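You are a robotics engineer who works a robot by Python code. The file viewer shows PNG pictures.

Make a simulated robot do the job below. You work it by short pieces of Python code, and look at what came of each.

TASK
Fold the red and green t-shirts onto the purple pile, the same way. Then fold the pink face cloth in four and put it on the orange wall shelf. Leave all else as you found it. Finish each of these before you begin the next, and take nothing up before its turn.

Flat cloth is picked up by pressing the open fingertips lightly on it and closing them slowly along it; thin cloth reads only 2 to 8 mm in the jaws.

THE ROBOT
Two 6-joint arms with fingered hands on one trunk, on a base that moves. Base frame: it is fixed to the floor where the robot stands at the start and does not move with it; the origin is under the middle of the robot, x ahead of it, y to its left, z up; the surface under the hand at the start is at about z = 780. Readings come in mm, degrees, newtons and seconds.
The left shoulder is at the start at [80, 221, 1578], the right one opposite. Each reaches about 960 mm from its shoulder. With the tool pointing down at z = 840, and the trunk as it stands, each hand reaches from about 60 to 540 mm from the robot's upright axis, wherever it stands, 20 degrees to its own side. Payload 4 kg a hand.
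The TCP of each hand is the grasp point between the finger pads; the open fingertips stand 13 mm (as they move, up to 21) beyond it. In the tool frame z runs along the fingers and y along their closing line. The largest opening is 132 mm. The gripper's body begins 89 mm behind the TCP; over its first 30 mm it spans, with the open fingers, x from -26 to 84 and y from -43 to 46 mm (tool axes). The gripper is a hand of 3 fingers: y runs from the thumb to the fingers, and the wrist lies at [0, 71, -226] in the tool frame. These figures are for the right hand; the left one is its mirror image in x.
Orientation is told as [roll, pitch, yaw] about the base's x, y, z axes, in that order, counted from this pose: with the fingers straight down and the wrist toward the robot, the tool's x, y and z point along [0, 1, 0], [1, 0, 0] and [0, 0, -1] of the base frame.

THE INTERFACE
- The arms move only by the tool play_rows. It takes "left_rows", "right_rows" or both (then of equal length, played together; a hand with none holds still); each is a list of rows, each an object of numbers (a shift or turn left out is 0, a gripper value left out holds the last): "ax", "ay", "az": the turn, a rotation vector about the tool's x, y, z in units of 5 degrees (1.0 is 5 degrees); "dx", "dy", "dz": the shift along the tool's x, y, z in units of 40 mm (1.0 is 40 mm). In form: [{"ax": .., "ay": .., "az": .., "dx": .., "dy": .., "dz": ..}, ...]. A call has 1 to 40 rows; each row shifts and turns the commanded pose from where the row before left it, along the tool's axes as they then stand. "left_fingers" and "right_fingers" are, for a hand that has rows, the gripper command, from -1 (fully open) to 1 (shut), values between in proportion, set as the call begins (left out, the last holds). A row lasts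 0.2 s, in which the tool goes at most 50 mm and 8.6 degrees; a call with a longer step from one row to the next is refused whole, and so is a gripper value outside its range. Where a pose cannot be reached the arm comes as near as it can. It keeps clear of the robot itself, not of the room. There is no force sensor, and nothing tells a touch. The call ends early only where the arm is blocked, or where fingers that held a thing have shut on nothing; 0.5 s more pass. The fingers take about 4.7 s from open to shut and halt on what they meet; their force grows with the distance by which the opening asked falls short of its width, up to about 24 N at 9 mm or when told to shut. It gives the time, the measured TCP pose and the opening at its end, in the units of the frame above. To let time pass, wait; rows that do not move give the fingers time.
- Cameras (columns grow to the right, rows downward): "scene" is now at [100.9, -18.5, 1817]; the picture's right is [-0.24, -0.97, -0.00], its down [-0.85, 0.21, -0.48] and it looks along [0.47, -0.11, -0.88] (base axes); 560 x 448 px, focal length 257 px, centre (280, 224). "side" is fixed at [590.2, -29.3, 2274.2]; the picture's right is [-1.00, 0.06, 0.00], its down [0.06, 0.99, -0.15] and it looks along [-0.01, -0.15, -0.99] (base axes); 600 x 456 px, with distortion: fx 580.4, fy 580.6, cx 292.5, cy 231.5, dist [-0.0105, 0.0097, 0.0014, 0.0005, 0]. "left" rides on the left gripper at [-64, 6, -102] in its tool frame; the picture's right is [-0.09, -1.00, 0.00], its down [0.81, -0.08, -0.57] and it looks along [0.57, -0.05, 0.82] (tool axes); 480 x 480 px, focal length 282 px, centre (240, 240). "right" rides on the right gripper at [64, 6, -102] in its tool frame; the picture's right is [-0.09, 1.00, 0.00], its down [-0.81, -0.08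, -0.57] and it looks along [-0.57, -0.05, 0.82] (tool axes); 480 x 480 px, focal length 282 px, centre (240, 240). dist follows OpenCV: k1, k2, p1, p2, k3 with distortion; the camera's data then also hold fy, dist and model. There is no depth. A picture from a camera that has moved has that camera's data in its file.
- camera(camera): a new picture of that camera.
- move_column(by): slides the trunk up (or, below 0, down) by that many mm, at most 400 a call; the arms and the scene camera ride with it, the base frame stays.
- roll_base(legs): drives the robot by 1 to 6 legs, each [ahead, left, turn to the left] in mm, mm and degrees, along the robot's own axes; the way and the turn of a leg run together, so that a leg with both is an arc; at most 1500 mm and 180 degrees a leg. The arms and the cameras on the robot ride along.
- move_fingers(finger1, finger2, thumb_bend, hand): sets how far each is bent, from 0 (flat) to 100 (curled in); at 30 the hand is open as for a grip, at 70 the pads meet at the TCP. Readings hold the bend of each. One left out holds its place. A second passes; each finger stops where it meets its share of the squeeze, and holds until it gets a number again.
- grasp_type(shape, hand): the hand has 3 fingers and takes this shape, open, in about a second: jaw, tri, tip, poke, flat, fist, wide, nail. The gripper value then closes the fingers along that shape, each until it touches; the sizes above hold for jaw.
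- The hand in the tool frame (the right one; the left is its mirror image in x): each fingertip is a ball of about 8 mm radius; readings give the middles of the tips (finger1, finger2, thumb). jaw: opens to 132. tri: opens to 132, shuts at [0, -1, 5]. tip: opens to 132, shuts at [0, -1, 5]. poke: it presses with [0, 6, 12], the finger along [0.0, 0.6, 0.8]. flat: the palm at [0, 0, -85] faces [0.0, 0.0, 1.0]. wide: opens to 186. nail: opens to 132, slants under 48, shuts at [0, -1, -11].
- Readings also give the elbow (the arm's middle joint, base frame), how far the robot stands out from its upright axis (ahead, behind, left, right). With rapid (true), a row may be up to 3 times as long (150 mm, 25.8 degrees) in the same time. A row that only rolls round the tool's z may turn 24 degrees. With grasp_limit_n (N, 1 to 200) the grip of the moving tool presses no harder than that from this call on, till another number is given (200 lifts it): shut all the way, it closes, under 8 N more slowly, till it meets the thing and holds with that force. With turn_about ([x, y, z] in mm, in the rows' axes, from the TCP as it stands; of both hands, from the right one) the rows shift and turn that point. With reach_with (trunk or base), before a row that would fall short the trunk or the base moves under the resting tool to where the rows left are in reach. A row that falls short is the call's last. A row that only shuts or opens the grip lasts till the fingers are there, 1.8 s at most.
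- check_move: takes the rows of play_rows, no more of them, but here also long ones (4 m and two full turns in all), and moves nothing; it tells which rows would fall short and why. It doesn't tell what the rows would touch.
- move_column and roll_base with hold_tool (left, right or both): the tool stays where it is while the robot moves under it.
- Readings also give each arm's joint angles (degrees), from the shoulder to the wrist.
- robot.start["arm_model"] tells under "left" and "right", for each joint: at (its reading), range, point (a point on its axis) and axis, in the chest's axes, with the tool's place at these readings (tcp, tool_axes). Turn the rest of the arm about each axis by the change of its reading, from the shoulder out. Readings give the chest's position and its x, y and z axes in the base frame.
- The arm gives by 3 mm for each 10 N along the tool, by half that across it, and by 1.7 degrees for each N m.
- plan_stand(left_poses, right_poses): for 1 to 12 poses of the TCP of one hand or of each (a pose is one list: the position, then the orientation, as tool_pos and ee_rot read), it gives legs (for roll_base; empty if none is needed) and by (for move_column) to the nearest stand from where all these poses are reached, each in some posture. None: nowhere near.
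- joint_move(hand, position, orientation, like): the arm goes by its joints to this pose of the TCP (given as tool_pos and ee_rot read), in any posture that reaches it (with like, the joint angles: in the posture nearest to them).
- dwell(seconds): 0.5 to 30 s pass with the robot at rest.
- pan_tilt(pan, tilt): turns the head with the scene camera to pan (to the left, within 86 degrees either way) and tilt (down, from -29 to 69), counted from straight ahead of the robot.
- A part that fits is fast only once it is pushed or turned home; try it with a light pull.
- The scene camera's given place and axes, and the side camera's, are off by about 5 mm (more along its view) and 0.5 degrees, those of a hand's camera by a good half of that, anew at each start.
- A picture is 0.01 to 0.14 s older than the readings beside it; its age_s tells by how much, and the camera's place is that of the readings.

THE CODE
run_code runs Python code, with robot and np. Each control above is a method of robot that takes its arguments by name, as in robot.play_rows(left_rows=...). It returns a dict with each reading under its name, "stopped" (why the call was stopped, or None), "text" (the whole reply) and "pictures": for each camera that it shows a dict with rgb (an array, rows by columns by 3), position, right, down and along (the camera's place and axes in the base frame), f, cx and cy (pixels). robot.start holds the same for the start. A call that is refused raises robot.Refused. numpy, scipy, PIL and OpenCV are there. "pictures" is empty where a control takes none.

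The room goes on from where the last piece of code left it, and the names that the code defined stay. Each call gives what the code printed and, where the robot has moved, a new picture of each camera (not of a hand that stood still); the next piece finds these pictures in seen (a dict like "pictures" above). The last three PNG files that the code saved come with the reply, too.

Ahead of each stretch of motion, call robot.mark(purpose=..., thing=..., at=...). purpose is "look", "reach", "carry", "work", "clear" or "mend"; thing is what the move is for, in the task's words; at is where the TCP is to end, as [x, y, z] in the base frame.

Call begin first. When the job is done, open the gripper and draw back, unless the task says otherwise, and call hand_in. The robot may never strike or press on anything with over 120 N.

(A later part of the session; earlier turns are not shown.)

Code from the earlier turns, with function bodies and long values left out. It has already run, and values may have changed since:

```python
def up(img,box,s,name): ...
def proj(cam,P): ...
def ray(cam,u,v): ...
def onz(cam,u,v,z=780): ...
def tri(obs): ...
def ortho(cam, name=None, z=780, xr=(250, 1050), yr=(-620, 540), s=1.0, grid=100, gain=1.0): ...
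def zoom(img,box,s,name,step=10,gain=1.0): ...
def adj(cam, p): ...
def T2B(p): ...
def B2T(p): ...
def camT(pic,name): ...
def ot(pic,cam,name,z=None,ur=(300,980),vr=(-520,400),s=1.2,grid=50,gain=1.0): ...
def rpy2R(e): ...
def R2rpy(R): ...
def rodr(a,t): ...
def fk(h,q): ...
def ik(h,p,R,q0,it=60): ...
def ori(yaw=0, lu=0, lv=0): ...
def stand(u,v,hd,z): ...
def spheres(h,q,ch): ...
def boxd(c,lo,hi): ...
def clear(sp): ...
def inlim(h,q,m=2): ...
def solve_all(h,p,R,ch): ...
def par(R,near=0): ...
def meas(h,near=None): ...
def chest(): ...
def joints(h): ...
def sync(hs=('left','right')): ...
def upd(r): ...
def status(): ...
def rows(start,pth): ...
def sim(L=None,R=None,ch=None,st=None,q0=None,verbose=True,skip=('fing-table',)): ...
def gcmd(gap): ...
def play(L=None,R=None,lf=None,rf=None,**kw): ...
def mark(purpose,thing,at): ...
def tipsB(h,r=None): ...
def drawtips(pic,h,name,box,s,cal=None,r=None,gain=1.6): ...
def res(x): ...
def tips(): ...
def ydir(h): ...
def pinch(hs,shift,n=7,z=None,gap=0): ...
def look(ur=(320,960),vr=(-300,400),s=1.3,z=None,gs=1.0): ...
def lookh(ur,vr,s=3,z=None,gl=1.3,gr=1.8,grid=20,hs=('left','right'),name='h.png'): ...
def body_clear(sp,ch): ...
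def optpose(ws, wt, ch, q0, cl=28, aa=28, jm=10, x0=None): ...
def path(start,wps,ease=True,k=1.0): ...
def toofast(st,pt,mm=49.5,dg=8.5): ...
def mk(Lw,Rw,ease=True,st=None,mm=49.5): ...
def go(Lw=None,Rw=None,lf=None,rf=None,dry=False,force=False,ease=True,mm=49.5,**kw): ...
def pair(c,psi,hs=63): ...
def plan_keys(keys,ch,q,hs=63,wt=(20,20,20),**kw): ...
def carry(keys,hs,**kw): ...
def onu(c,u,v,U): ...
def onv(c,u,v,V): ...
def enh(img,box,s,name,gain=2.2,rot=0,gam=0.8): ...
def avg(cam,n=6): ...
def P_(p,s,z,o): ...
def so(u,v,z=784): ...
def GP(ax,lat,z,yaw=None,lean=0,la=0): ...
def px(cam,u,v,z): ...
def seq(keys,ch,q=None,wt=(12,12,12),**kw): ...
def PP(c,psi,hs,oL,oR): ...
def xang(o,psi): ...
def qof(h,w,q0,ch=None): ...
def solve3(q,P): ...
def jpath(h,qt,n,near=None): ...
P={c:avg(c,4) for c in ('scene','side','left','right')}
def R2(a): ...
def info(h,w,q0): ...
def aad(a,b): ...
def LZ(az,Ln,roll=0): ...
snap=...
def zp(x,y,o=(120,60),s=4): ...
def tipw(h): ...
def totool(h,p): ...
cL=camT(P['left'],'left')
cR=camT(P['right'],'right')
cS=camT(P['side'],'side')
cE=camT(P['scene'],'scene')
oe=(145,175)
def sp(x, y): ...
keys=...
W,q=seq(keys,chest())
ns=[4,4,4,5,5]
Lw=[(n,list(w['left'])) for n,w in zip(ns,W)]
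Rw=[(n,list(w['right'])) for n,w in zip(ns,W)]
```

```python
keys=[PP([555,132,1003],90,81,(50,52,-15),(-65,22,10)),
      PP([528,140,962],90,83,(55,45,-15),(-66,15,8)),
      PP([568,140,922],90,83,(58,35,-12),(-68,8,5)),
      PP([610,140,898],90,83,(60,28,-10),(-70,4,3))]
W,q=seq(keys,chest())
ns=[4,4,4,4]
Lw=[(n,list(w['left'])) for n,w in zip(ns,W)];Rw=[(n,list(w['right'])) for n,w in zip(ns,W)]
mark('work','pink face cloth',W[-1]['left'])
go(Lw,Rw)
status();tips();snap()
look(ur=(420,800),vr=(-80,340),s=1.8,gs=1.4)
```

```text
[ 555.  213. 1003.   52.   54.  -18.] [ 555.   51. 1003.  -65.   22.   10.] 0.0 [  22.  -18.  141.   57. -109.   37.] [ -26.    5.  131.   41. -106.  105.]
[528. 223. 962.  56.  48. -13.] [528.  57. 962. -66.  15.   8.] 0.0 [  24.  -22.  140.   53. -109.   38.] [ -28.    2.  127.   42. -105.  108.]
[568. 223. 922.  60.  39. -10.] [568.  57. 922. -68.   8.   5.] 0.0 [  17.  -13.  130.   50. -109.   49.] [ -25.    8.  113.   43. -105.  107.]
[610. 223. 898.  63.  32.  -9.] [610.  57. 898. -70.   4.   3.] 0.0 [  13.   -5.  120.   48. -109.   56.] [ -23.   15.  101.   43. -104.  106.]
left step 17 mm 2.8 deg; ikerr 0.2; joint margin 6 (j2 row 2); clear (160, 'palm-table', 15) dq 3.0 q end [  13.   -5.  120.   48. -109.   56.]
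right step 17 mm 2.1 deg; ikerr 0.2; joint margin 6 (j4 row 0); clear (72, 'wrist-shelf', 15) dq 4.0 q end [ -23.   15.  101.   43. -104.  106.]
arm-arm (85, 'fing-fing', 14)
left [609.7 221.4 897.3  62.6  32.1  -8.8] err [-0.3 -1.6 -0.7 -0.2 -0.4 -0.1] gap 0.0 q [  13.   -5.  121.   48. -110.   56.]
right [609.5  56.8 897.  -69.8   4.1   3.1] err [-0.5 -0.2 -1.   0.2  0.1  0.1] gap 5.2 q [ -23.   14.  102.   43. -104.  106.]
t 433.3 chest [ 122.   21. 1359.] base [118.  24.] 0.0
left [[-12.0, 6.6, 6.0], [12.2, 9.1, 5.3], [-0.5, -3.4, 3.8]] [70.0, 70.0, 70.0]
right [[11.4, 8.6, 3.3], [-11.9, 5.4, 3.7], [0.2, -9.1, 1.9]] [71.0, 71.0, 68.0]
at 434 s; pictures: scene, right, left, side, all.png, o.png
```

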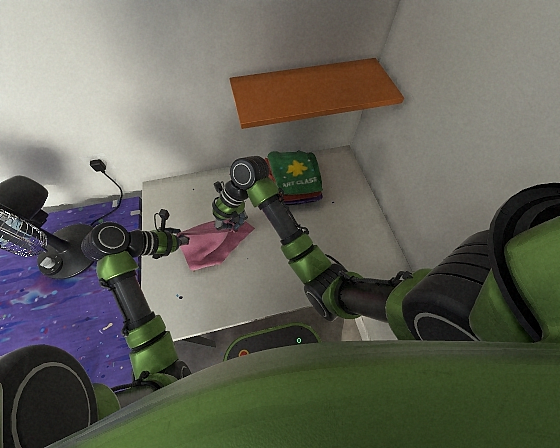

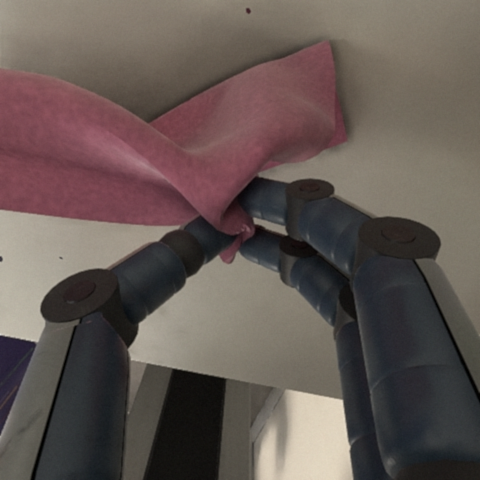

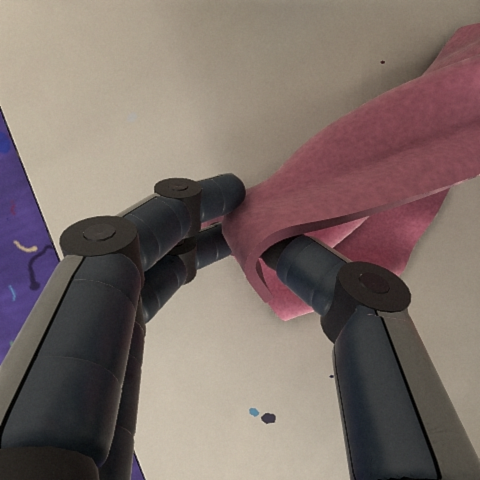

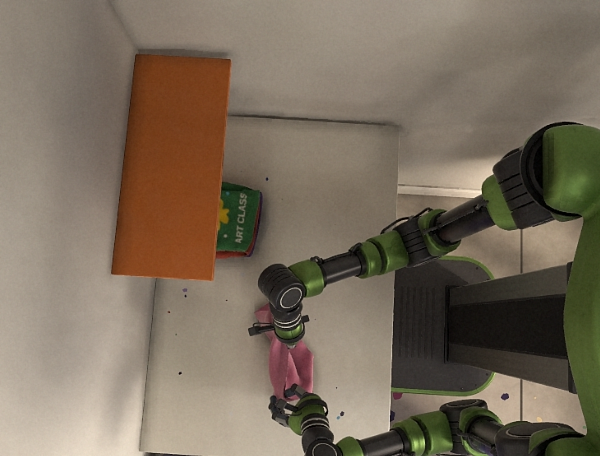

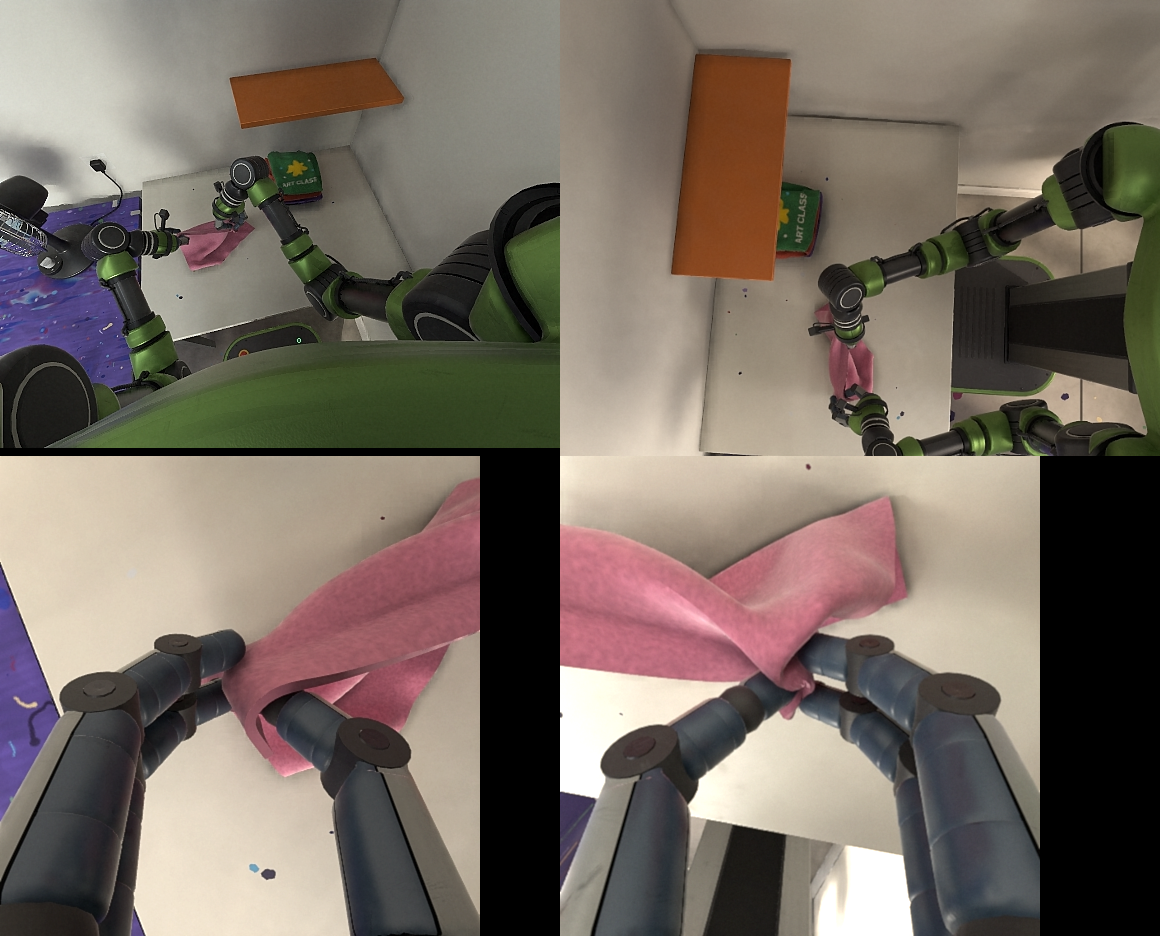

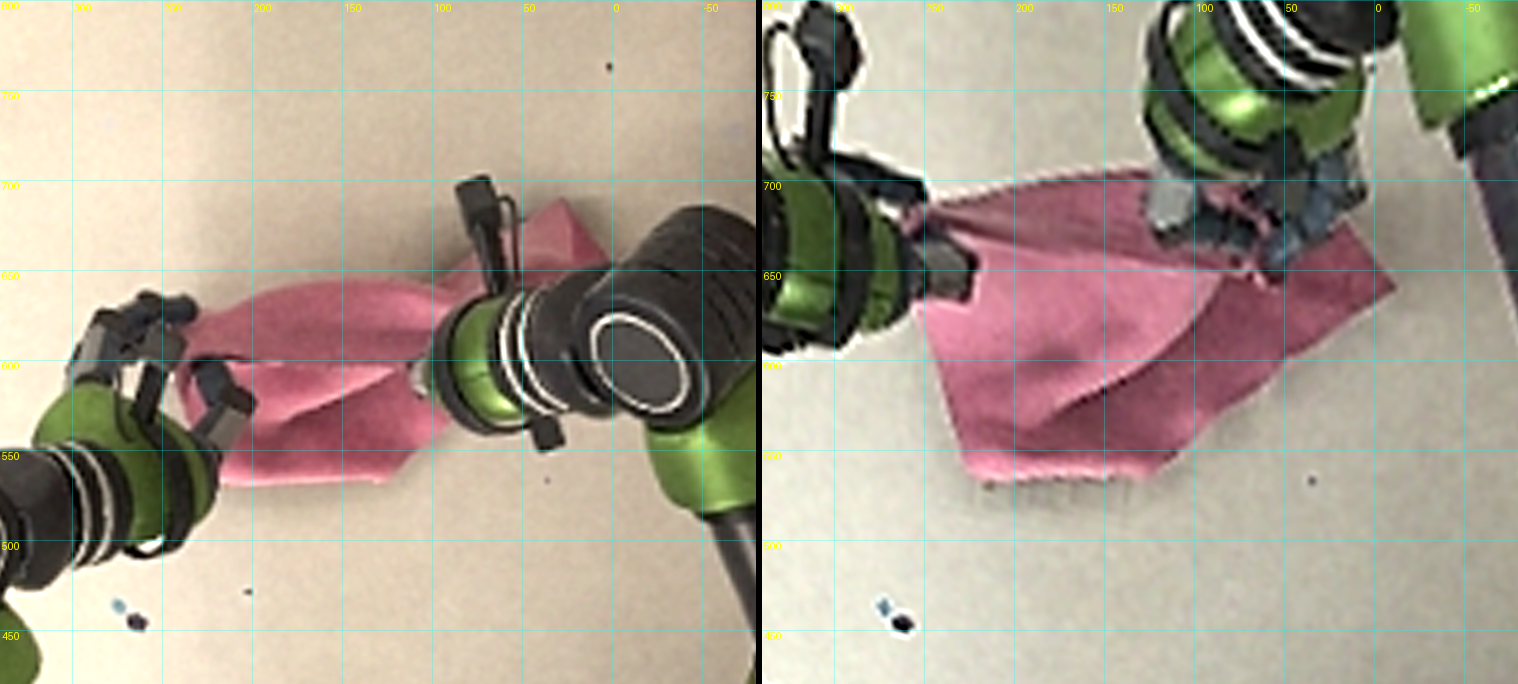

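```python
cL=camT(P['left'],'left');cR=camT(P['right'],'right');cS=camT(P['side'],'side');cE=camT(P['scene'],'scene')
enh(avg('scene',8)['rgb'],(165,195,275,285),10,'s3.png',gain=1.7)
enh(P['left']['rgb'],(200,0,480,340),3,'s2.png',gain=1.7)
enh(P['right']['rgb'],(60,20,380,280),3,'s1.png',gain=1.9)
for p in[(329,41),(347,140),(305,160),(150,122)]:print('R',p,np.round(onz(cR,*p,785)))
for p in[(283,320),(402,277),(447,190),(460,27)]:print('L',p,np.round(onz(cL,*p,785)))
```

```text
R (329, 41) [693.  25. 785.]
R (347, 140) [642. -11. 785.]
R (305, 160) [620.  13. 785.]
R (150, 122) [616. 130. 785.]
L (283, 320) [529. 223. 785.]
L (402, 277) [529. 122. 785.]
L (447, 190) [582.  67. 785.]
L (460, 27) [695.  17. 785.]
at 434 s; pictures: s3.png, s2.png, s1.png
```

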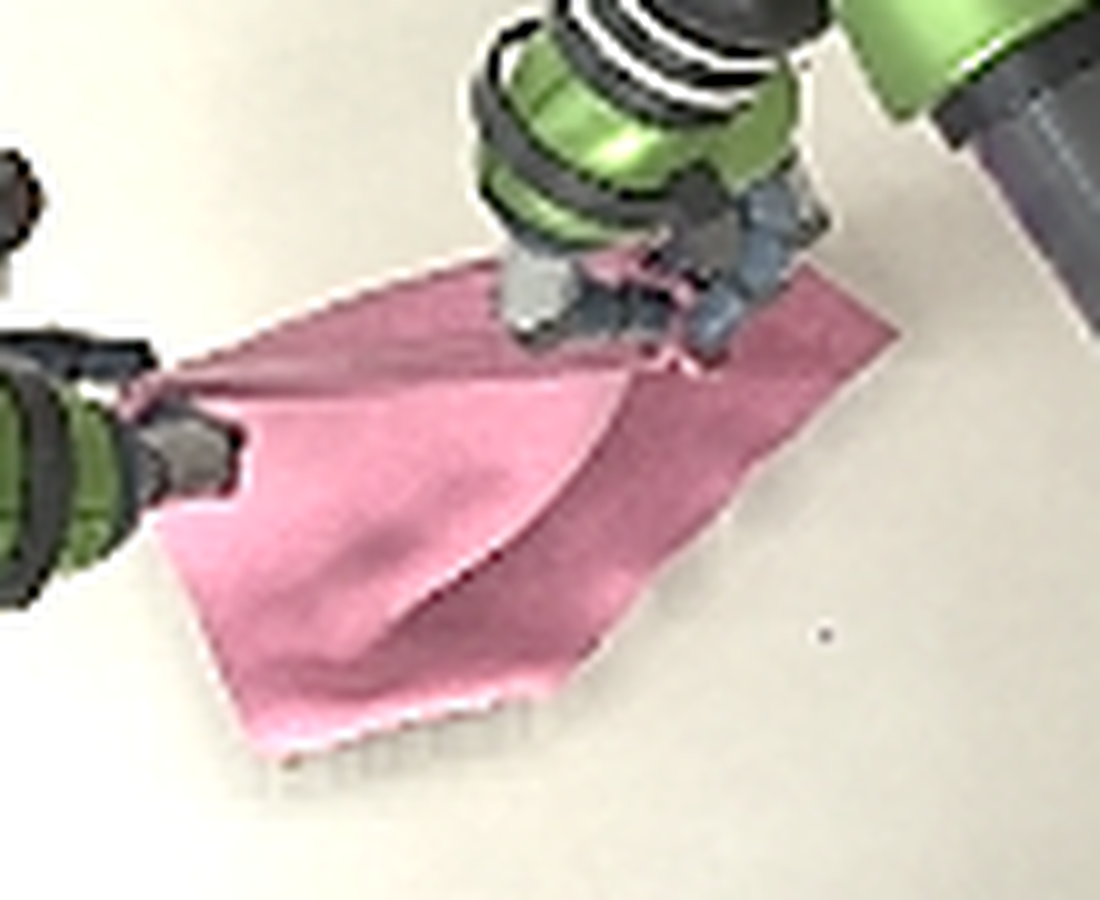

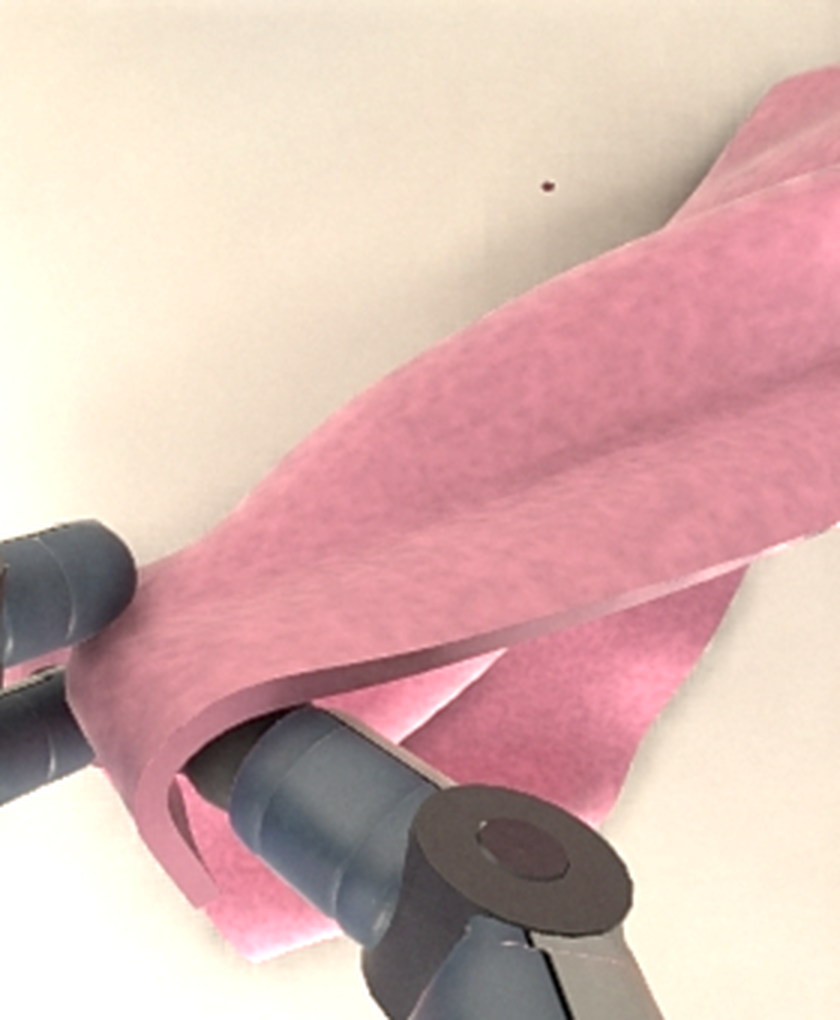

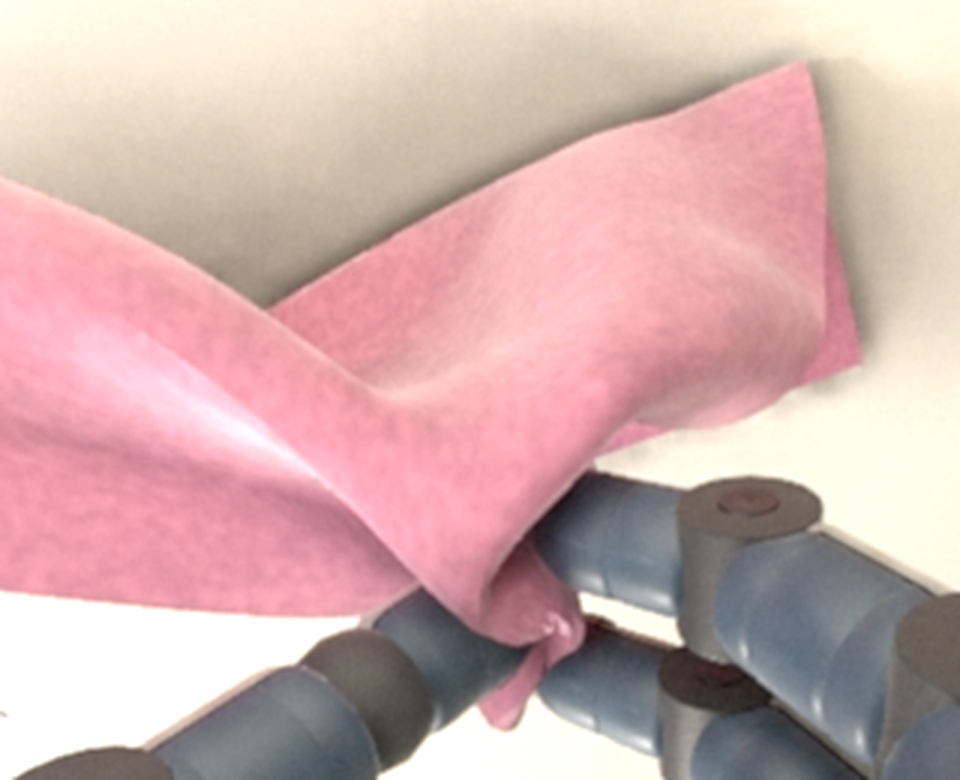

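```python
c0=chest()
for dz in(70,125,180):
    ch2=(c0[0]+[0,0,dz],c0[1]);print('dz',dz)
    keys=[PP([560,170,1022],90,85,(55,35,-10),(-60,5,5)),
      PP([510,185,1020],90,85,(55,35,-10),(-60,5,5)),
      PP([620,195,935],90,85,(55,20,-10),(-55,-5,3)),
      PP([740,200,855],90,85,(55,10,-10),(-55,-10,0)),
      PP([650,200,885],90,85,(35,35,-5),(-45,5,3)),
      PP([560,200,820],90,85,(20,45,-5),(-40,10,3))]
    W,q=seq(keys,ch2)
```

```text
dz 70
[ 560.  255. 1022.   60.   46.   -5.] [ 560.   85. 1022.  -62.    7.    7.] 0.0 [  22.  -16.  137.   47. -109.   43.] [ -28.   12.  114.   46. -109.  109.]
[ 510.  270. 1020.   75.   40.   -2.] [ 510.  100. 1020.  -61.    5.    6.] 0.7 [  29.  -22.  142.   51. -110.   55.] [ -33.    9.  119.   45. -109.  113.]
[620. 280. 935.  62.  33.  -4.] [620. 110. 935. -55.  -5.   3.] 0.0 [  19.   -4.  114.   43. -109.   46.] [ -26.   26.   78.   47. -107.   96.]
[740. 285. 855.  57.  13.  -9.] [740. 115. 855. -58.  -0.   1.] 0.0 [  14.   27.   62.   39. -109.   44.] [-23.  56.  10.  42. -77.  67.]
[650. 285. 885.  37.  38.  -4.] [650. 115. 885. -47.  13.   3.] 170434.2 [  15.   -1.  104.   28. -105.   20.] [ -23.  281.    1.   92. -162. -197.]
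[560. 285. 820.  22.  48.  -4.] [560. 115. 820. -40. -10.  -4.] 65853.7 [ 19. -19. 108.  20. -86.  -5.] [ -29.  386.   23.  131. -155. -156.]
dz 125
[ 560.  255. 1022.   57.   40.   -7.] [ 560.   85. 1022.  -60.    5.    5.] 0.0 [  21.  -15.  128.   45. -109.   39.] [ -28.   11.  106.   44. -106.  103.]
[ 510.  270. 1020.   58.   38.    0.] [ 510.  100. 1020.  -60.    5.    5.] 0.0 [  23.  -23.  136.   38. -109.   37.] [ -34.    5.  113.   43. -103.  107.]
[620. 280. 935.  59.  27.  -6.] [620. 110. 935. -55.  -5.   3.] 0.0 [  19.   -1.  103.   40. -109.   42.] [ -26.   25.   70.   46. -101.   89.]
[740. 285. 855.  55.  10. -10.] [740. 115. 855. -60.   7.   3.] 0.0 [  14.   34.   42.   36. -102.   35.] [-24.  51.   9.  44. -66.  60.]
[650. 285. 885.  35.  35.  -5.] [650. 115. 885. -43.  -5.  -2.] 180800.3 [  15.    0.   94.   26. -101.   15.] [ -26.  274.    1.  118. -155. -175.]
[560. 285. 820.  20.  45.  -5.] [560. 115. 820. -73. -18. -40.] 37832.3 [ 19. -16.  97.  19. -81.  -9.] [ -42.  400.   27.   17.  -86. -240.]
dz 180
[ 560.  255. 1022.   55.   35.  -10.] [ 560.   85. 1022.  -60.    5.    5.] 0.0 [  22.  -14.  119.   44. -109.   34.] [-28.   8. 100.  43. -99.  96.]
[ 510.  270. 1020.   56.   38.   -8.] [ 510.  100. 1020.  -60.    5.    5.] 0.0 [  29.  -22.  124.   42. -109.   26.] [-34.   3. 106.  42. -97. 101.]
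[620. 280. 935.  56.  21.  -9.] [620. 110. 935. -55.  -5.   3.] 0.0 [  19.    3.   90.   39. -109.   36.] [-26.  26.  59.  45. -94.  82.]
[740. 285. 855.  55.  11.  -9.] [740. 115. 855. -63.  18.   2.] 1.2 [ 14.  44.  12.  35. -83.  23.] [-26.  39.  24.  42. -56.  60.]
[650. 285. 885.  71.  -4.  -2.] [650. 115. 885. -53.  33.   5.] 173768.4 [  13.  266.    1.  142. -154. -170.] [-33.  10.  72.  31. -61.  65.]
[560. 285. 820.  61. -56.   6.] [560. 115. 820. -48.  38.   5.] 40107.6 [   8.  389.   32.   25. -117. -290.] [-42.   1.  71.  27. -46.  65.]
at 434 s; pictures: none, as the robot has not moved
```

```python
for dz in(0,40):
    ch2=(c0[0]+[0,0,dz],c0[1]);print('dz',dz)
    keys=[PP([570,150,975],90,85,(55,40,-10),(-62,10,5)),
      PP([525,165,1020],90,85,(55,45,-15),(-60,10,5)),
      PP([630,178,935],90,85,(55,25,-10),(-55,0,3)),
      PP([735,185,855],90,85,(55,15,-10),(-55,5,0)),
      PP([650,185,885],90,85,(35,35,-5),(-45,10,3)),
      PP([570,185,820],90,85,(20,45,-5),(-40,15,3))]
    W,q=seq(keys,ch2)
```

```text
dz 0
[570. 235. 975.  58.  47.  -7.] [570.  65. 975. -65.  12.   7.] 0.0 [  19.  -14.  138.   49. -109.   47.] [ -26.   11.  120.   44. -109.  108.]
[ 525.  250. 1020.   75.   56.  -18.] [ 525.   80. 1020.  -65.   14.   11.] 0.5 [  39.  -22.  141.   76. -110.   49.] [ -30.    9.  131.   46. -109.  116.]
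[630. 263. 935.  63.  40.  -5.] [630.  93. 935. -60.   3.   6.] 0.0 [  18.   -3.  124.   47. -109.   52.] [ -24.   22.   96.   47. -109.  102.]
[735. 270. 855.  61.  24.  -8.] [735. 100. 855. -55.   5.   0.] 0.0 [  14.   18.   87.   43. -109.   52.] [-23.  38.  57.  38. -98.  81.]
[650. 270. 885.  37.  43.  -3.] [650. 100. 885. -45.  10.   3.] 0.0 [  13.   -3.  116.   28. -109.   25.] [ -27.   23.   87.   38. -109.   82.]
[570. 270. 820.  20.  45.  -5.] [570. 100. 820. -40.  15.   3.] 0.0 [  15.  -17.  119.   19. -100.    2.] [ -33.    9.   96.   33. -102.   77.]
dz 40
[570. 235. 975.  56.  43.  -9.] [570.  65. 975. -62.  10.   5.] 0.0 [  18.  -14.  133.   47. -109.   43.] [ -26.   10.  114.   43. -108.  104.]
[ 525.  250. 1020.   69.   49.  -11.] [ 525.   80. 1020.  -63.   12.    8.] 0.4 [  32.  -22.  141.   61. -110.   46.] [ -31.    7.  125.   43. -109.  112.]
[630. 263. 935.  61.  36.  -6.] [630.  93. 935. -56.   1.   4.] 0.0 [  18.   -3.  118.   45. -109.   48.] [ -25.   23.   88.   46. -109.   97.]
[735. 270. 855.  58.  19.  -9.] [735. 100. 855. -55.   5.   0.] 0.0 [  13.   21.   76.   41. -109.   47.] [-23.  39.  49.  37. -92.  77.]
[650. 270. 885.  36.  38.  -4.] [650. 100. 885. -45.  10.   3.] 0.0 [  13.   -1.  109.   28. -109.   23.] [ -27.   22.   82.   37. -104.   78.]
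[570. 270. 820.  20.  45.  -5.] [570. 100. 820. -40.  15.   3.] 0.0 [ 15. -17. 112.  18. -94.  -1.] [-33.   9.  90.  33. -96.  74.]
at 434 s; pictures: none, as the robot has not moved
```

```python
keys=[PP([575,150,970],90,84,(57,45,-10),(-64,11,6)),
      PP([538,165,1028],90,84,(60,54,-18),(-62,15,10))]
W,q=seq(keys,chest())
Lw=[(6,list(w['left'])) for w in W];Rw=[(6,list(w['right'])) for w in W]
mark('mend','pink face cloth',W[-1]['left'])
go(Lw,Rw)
status();tips();snap()
enh(avg('scene',8)['rgb'],(140,190,260,290),9,'s3.png',gain=1.6)
```

```text
[575. 234. 970.  58.  47.  -9.] [575.  66. 970. -65.  12.   7.] 0.0 [  19.  -14.  137.   50. -109.   46.] [ -26.   12.  118.   44. -109.  108.]
[ 538.  249. 1028.   65.   62.  -19.] [ 538.   81. 1028.  -64.   17.   12.] 0.0 [  38.  -21.  141.   72. -109.   36.] [ -29.   10.  130.   46. -109.  113.]
left step 18 mm 4.5 deg; ikerr 0.1; joint margin 5 (j4 row 3); clear (163, 'palm-table', 0) dq 5.0 q end [  38.  -21.  141.   72. -109.   36.]
right step 18 mm 2.2 deg; ikerr 0.2; joint margin 6 (j4 row 7); clear (74, 'wrist-shelf', 0) dq 4.0 q end [ -29.   10.  130.   46. -109.  113.]
arm-arm (85, 'fing-fing', 0)
left [ 538.3  247.1 1028.    64.4   61.9  -18.9] err [ 0.3 -1.9 -0.  -0.2 -0.1  0.1] gap 0.0 q [  38.  -22.  142.   72. -109.   36.]
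right [ 536.6   80.1 1027.9  -63.8   16.7   12.6] err [-1.4 -0.9 -0.1  0.3  0.   0.2] gap 5.2 q [ -29.    9.  131.   46. -109.  113.]
t 436.5 chest [ 121.   21. 1359.] base [118.  24.] 0.0
left [[-12.0, 6.6, 6.0], [12.4, 7.7, 4.3], [-0.5, -3.4, 3.8]] [70.0, 70.0, 70.0]
right [[11.4, 8.6, 3.3], [-11.8, 4.5, 3.9], [0.2, -9.1, 1.9]] [71.0, 71.0, 68.0]
at 438 s; pictures: scene, right, left, side, all.png, s3.png
```

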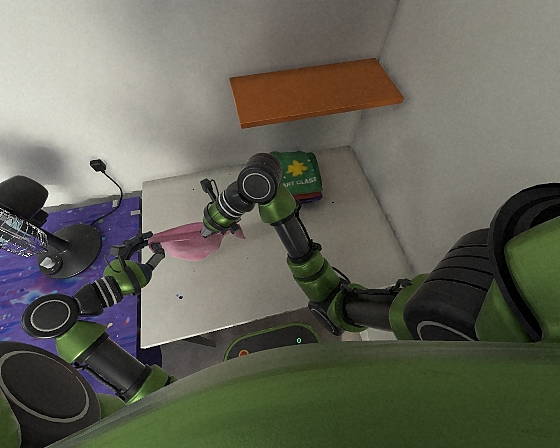

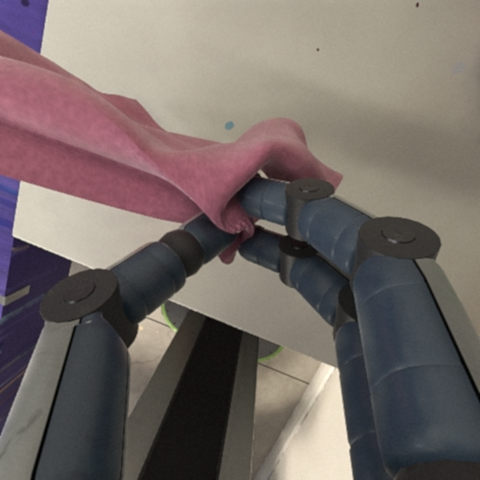

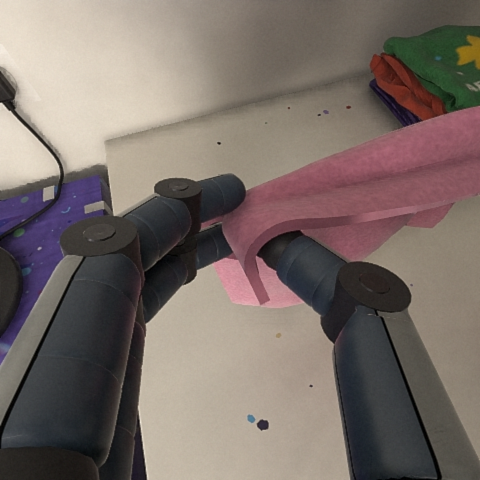

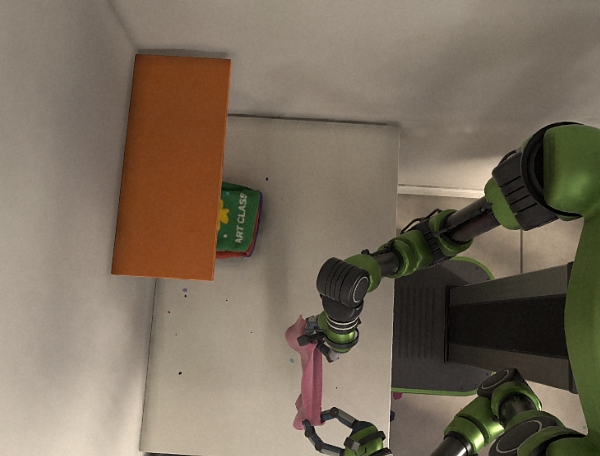

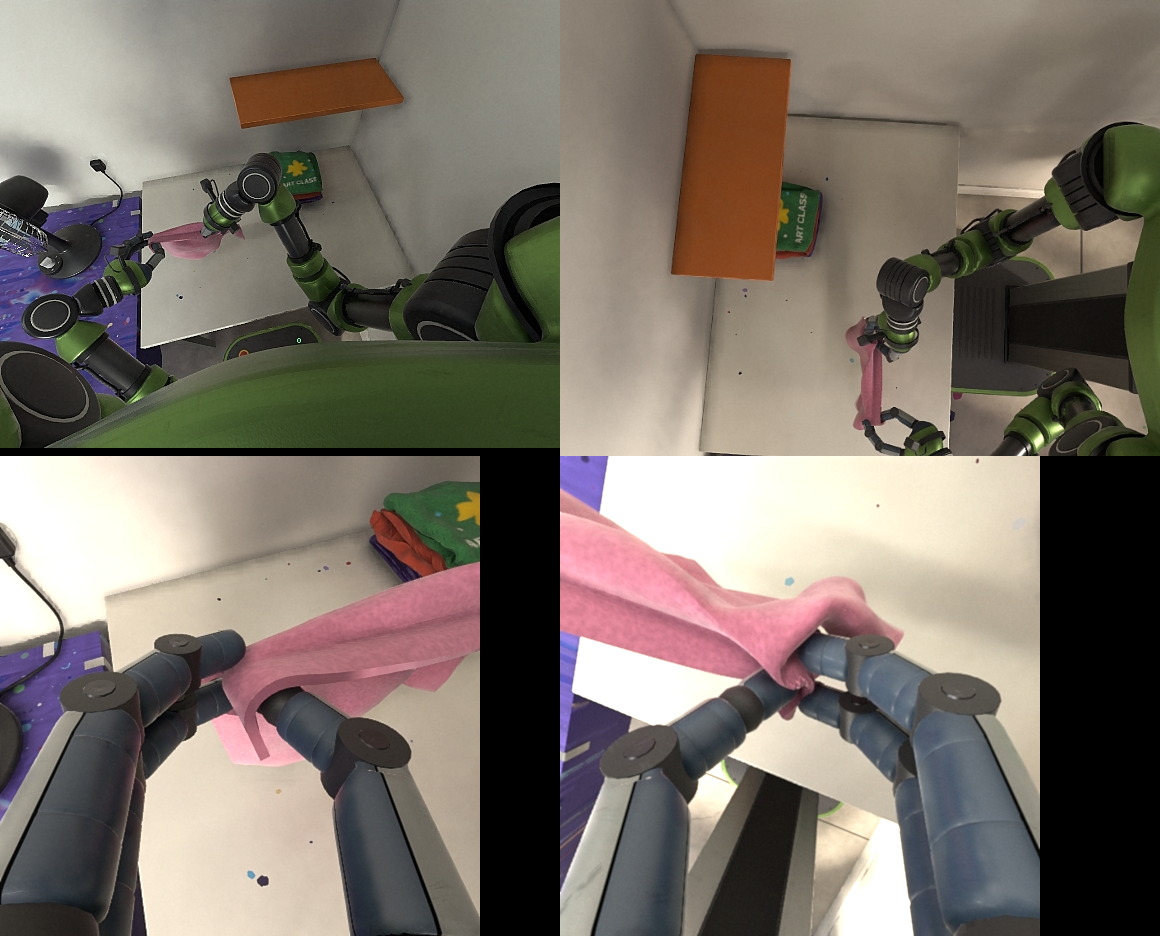

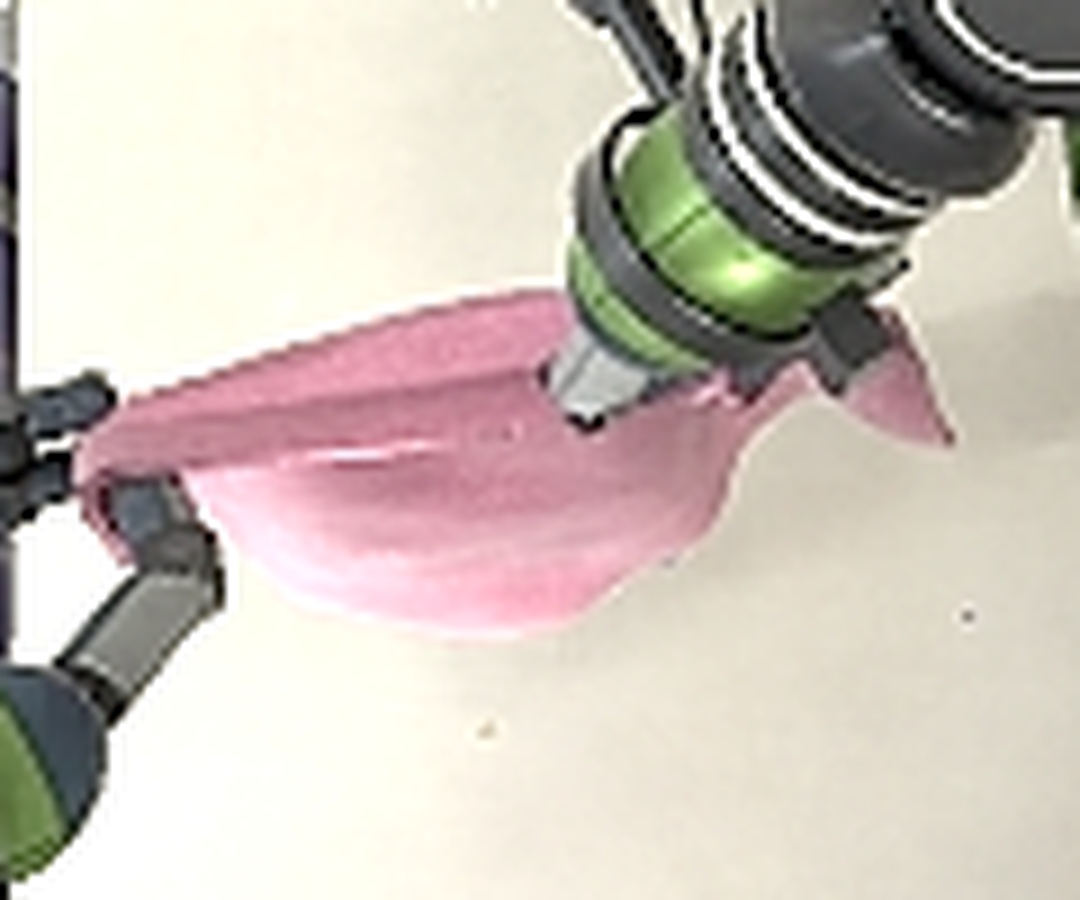

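```python
cL=camT(P['left'],'left');cR=camT(P['right'],'right');cS=camT(P['side'],'side');cE=camT(P['scene'],'scene')
enh(P['side']['rgb'],(265,305,345,445),7,'s2.png',gain=1.4,rot=-1)
enh(P['left']['rgb'],(180,150,480,340),4,'s3.png',gain=1.3)
enh(P['right']['rgb'],(0,20,380,280),3,'s1.png',gain=1.4)
print('A',tri([(cR,342,176),(cE,245,238.5),(cL,433,228)]))
print('D',tri([(cR,137,100),(cS,294,426)]),tri([(cR,137,100),(cL,215,262)]),tri([(cR,137,100),(cL,231,301)]))
```

```text
A (array([574.7,  18.6, 852.4]), [array([-11.5,   1.5]), array([ 2.4, -0.9]), array([-0.8, -4.1])])
D (array([573.7, 323.8, 652.3]), [array([-1. ,  2.5]), array([-1.6, -0.3])]) (array([590.6, 244.9, 851. ]), [array([-15. , -27.8]), array([20.7, 13.3])]) (array([578.4, 254.6, 795.9]), [array([-1.5, -5.1]), array([3.2, 3.1])])
at 438 s; pictures: s2.png, s3.png, s1.png
```

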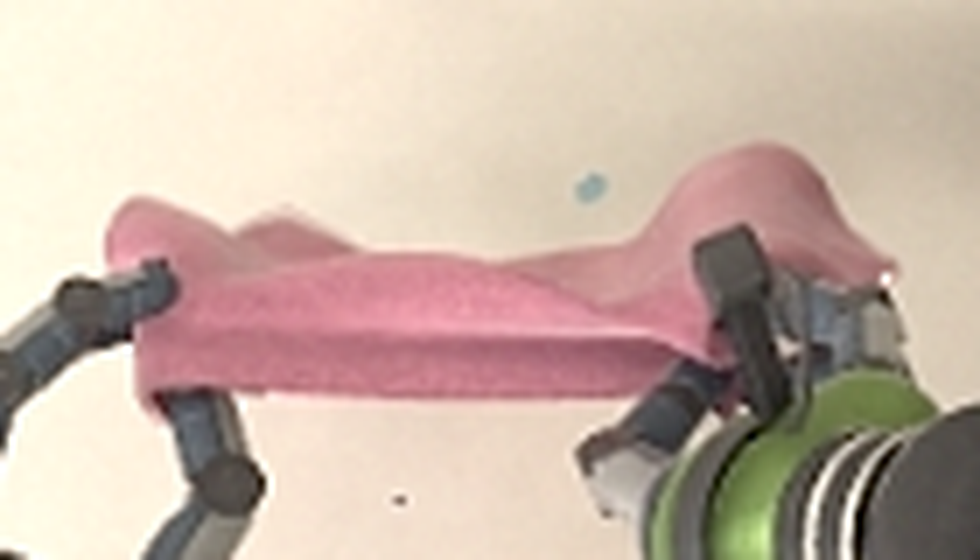

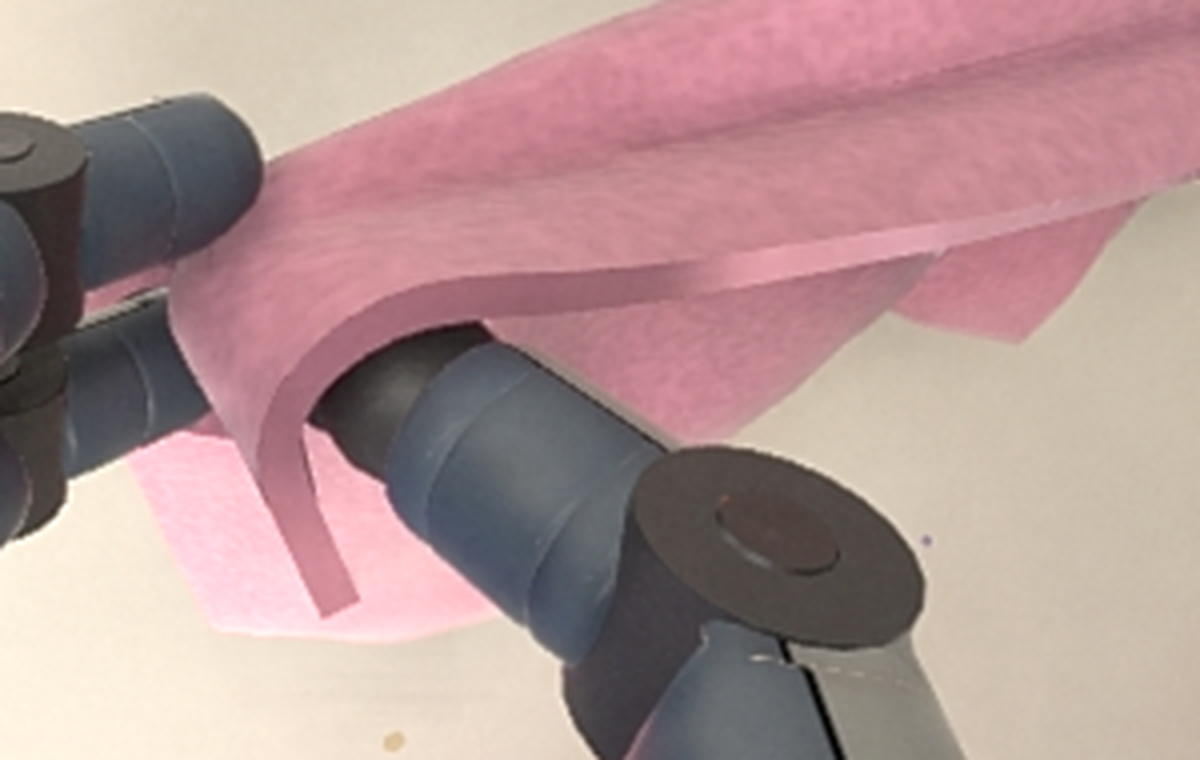

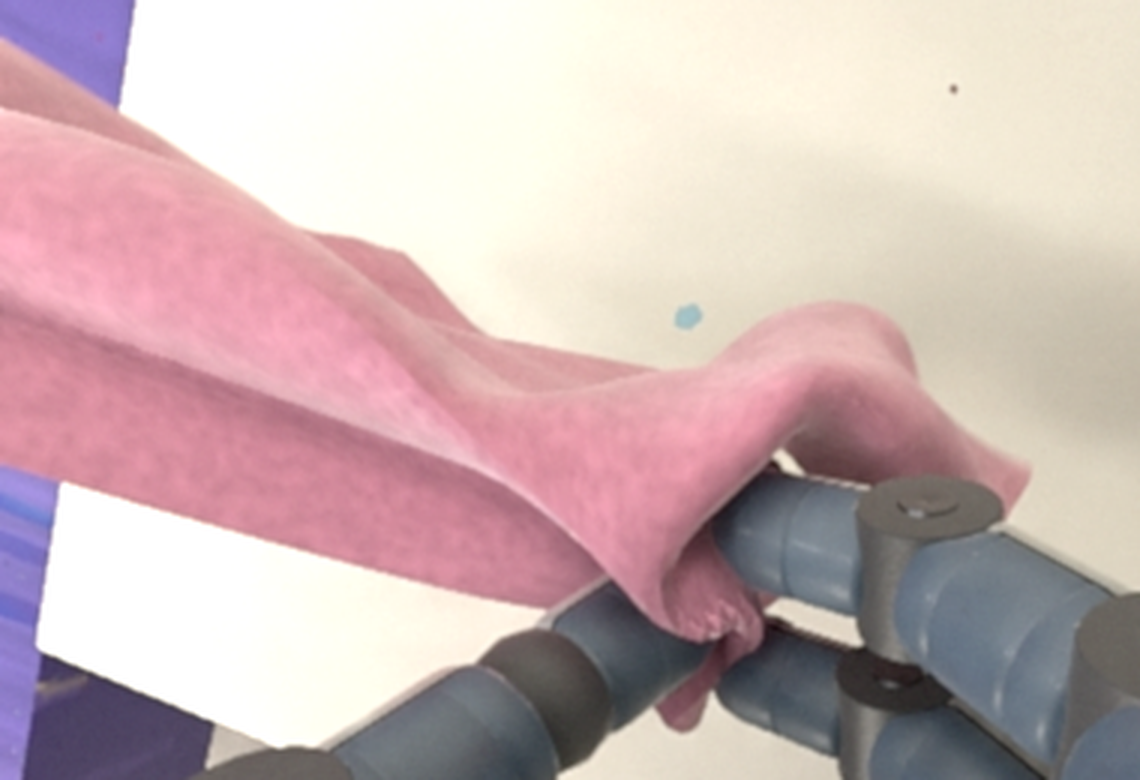

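```python
print('D',tri([(cR,135,104),(cS,294.1,403)]))
keys=[PP([640,162,1028],90,84,(55,52,-14),(-60,18,10)),
      PP([712,158,1005],90,84,(48,46,-10),(-58,20,8)),
      PP([660,155,945],90,84,(40,46,-8),(-55,15,6)),
      PP([585,155,875],90,84,(28,48,-5),(-50,10,4)),
      ([510,239,815,15,52,-5],[510,71,806,-45,8,3])]
W,q=seq(keys,chest())
ns=[5,5,4,5,6]
Lw=[(n,list(w['left'])) for n,w in zip(ns,W)];Rw=[(n,list(w['right'])) for n,w in zip(ns,W)]
go(Lw,Rw,dry=True)
```

```text
D (array([571.5, 242.3, 815.6]), [array([ 0.9, -2.6]), array([1.2, 0.2])])
[ 640.  246. 1028.   56.   55.  -14.] [ 640.   78. 1028.  -62.   19.   12.] 0.0 [  21.   -2.  132.   57. -109.   46.] [ -23.   20.  114.   46. -109.  102.]
[ 712.  242. 1005.   50.   51.  -10.] [ 712.   74. 1005.  -58.   20.    8.] 0.0 [  13.    8.  120.   46. -109.   44.] [ -21.   28.   98.   42. -108.   92.]
[660. 239. 945.  41.  48.  -8.] [660.  71. 945. -55.  15.   6.] 0.0 [  12.   -2.  123.   37. -109.   32.] [ -23.   21.  100.   41. -109.   90.]
[585. 239. 875.  28.  48.  -5.] [585.  71. 875. -50.  10.   4.] 0.0 [  10.  -16.  126.   24. -102.   15.] [ -27.   11.  102.   40. -108.   88.]
[510. 239. 815.  15.  52.  -5.] [510.  71. 806. -45.   8.   3.] 0.0 [ 11. -31. 125.  16. -84.  -2.] [ -32.    2.  102.   38. -103.   84.]
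left step 27 mm 3.5 deg; ikerr 0.2; joint margin 5 (j4 row 11); clear (55, 'palm-table', 24) dq 5.0 q end [ 11. -31. 125.  16. -84.  -2.]
right step 27 mm 1.9 deg; ikerr 0.2; joint margin 6 (j4 row 2); clear (33, 'wrist-shelf', 10) dq 4.0 q end [ -32.    2.  102.   38. -103.   84.]
arm-arm (71, 'cam-palm', 20)
at 438 s; pictures: none, as the robot has not moved
```

```python
W5=W[-1]
mark('work','pink face cloth',W[3]['left'])
go(Lw[:4],Rw[:4])
status();tips()
look(ur=(420,820),vr=(-80,340),s=1.8,gs=1.4)
```

```text
left step 27 mm 3.7 deg; ikerr 0.2; joint margin 5 (j4 row 11); clear (121, 'palm-table', 18) dq 5.0 q end [  10.  -16.  126.   24. -102.   15.]
right step 27 mm 1.9 deg; ikerr 0.2; joint margin 6 (j4 row 2); clear (33, 'wrist-shelf', 10) dq 4.0 q end [ -27.   11.  102.   40. -108.   88.]
arm-arm (73, 'cam-palm', 18)
left [585.5 237.5 875.3  28.3  47.7  -4.6] err [ 0.5 -1.5  0.3  0.3 -0.3  0.4] gap 0.0 q [  10.  -16.  126.   24. -102.   16.]
right [584.2  70.3 874.3 -49.8  10.4   4.1] err [-0.8 -0.7 -0.7  0.2  0.4  0.1] gap 5.2 q [ -27.   11.  103.   40. -108.   88.]
t 443.3 chest [ 121.   21. 1359.] base [118.  24.] 0.0
left [[-12.0, 6.6, 6.0], [12.4, 7.7, 4.3], [-0.5, -3.4, 3.8]] [70.0, 70.0, 70.0]
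right [[11.4, 8.6, 3.3], [-11.8, 4.5, 3.9], [0.1, -7.5, 1.6]] [70.0, 71.0, 68.0]
at 443 s; pictures: scene, right, left, side, o.png
```

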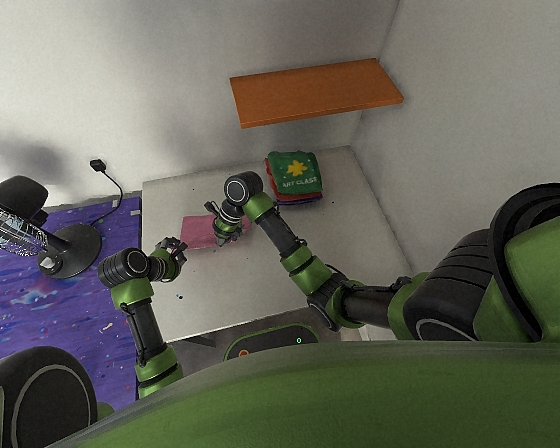

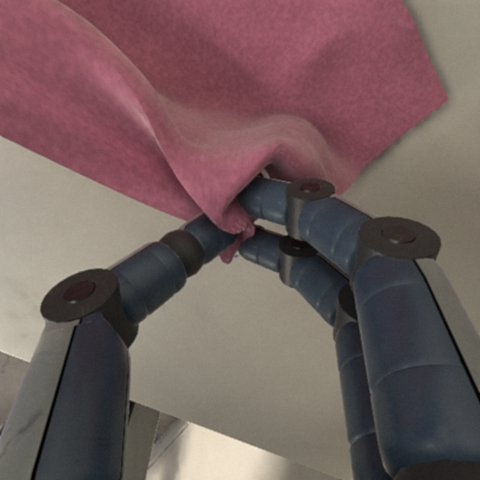

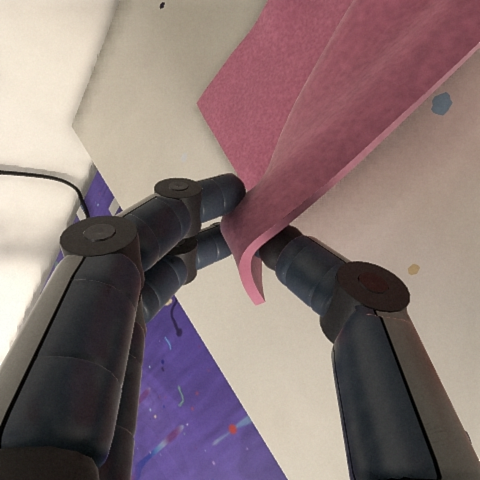

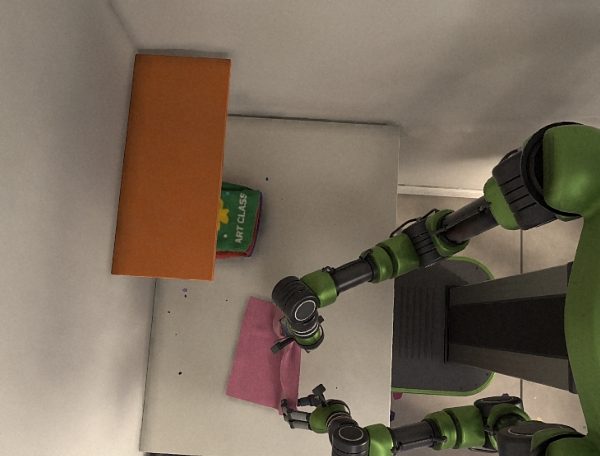

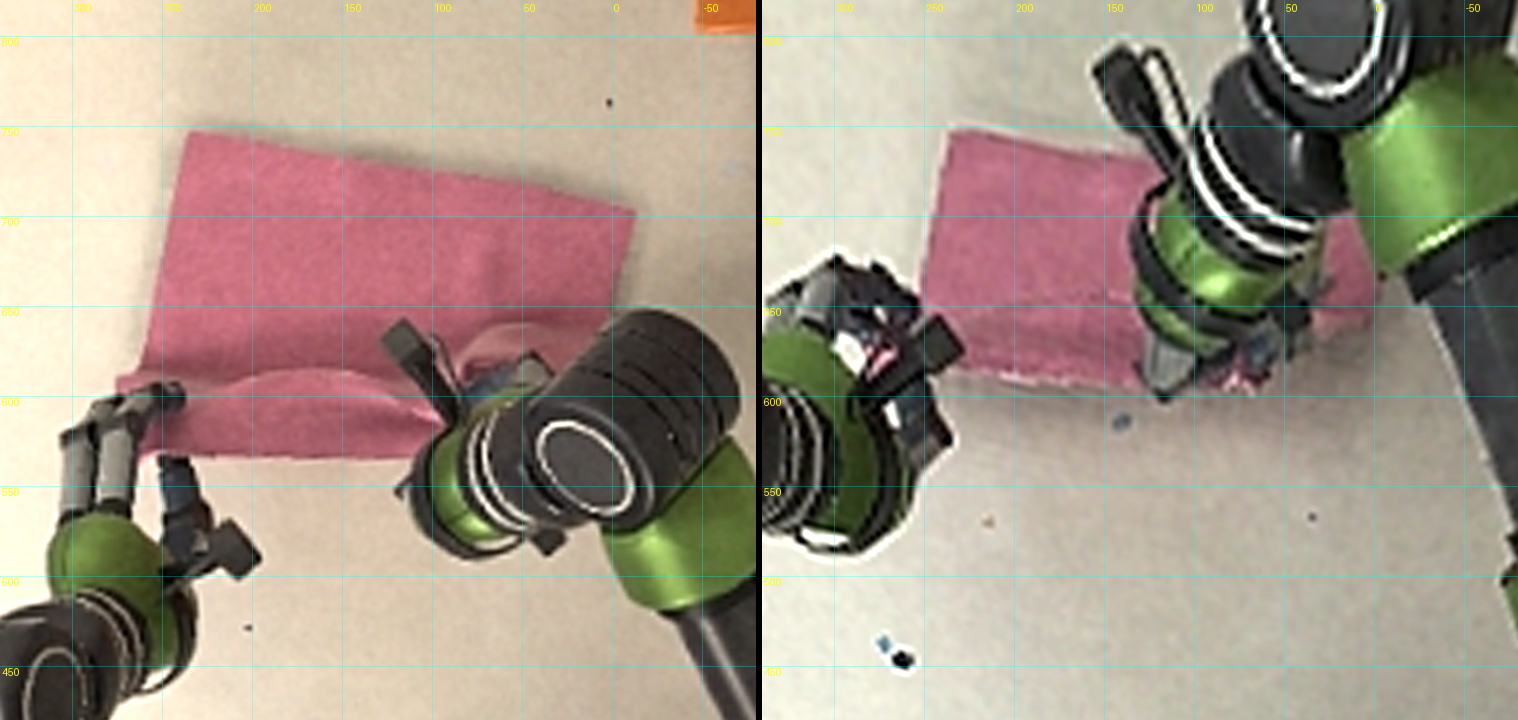

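```python
wL=[519,244,812,10,52,-8];wR=[496,76,804,-48,8,3]
mark('work','pink face cloth',wL)
go([(8,wL)],[(8,wR)])
status();tips()
look(ur=(400,800),vr=(-80,340),s=1.8,gs=1.4)
```

```text
left step 17 mm 3.2 deg; ikerr 0.1; joint margin 13 (j4 row 0); clear (52, 'palm-table', 7) dq 4.0 q end [ 13. -29. 124.  16. -86.  -9.]
right step 21 mm 0.6 deg; ikerr 0.2; joint margin 7 (j4 row 0); clear (82, 'palm-table', 7) dq 2.0 q end [ -34.   -0.  104.   38. -100.   87.]
arm-arm (70, 'cam-palm', 4)
left [519.  242.5 812.4  10.2  51.7  -7.9] err [ 0.  -1.5  0.4  0.2 -0.3  0.1] gap 0.0 q [ 13. -30. 124.  16. -86.  -9.]
right [495.6  74.7 803.2 -47.8   8.4   3.3] err [-0.4 -1.3 -0.8  0.2  0.4  0.3] gap 5.2 q [-34.  -1. 105.  38. -99.  87.]
t 445.3 chest [ 121.   21. 1359.] base [118.  24.] 0.0
left [[-12.0, 6.6, 6.0], [12.4, 7.7, 4.3], [0.6, -1.6, 4.1]] [70.0, 70.0, 70.0]
right [[11.4, 8.6, 3.3], [-11.8, 4.5, 3.9], [0.1, -7.5, 1.6]] [70.0, 71.0, 68.0]
at 445 s; pictures: scene, right, left, side, o.png
```

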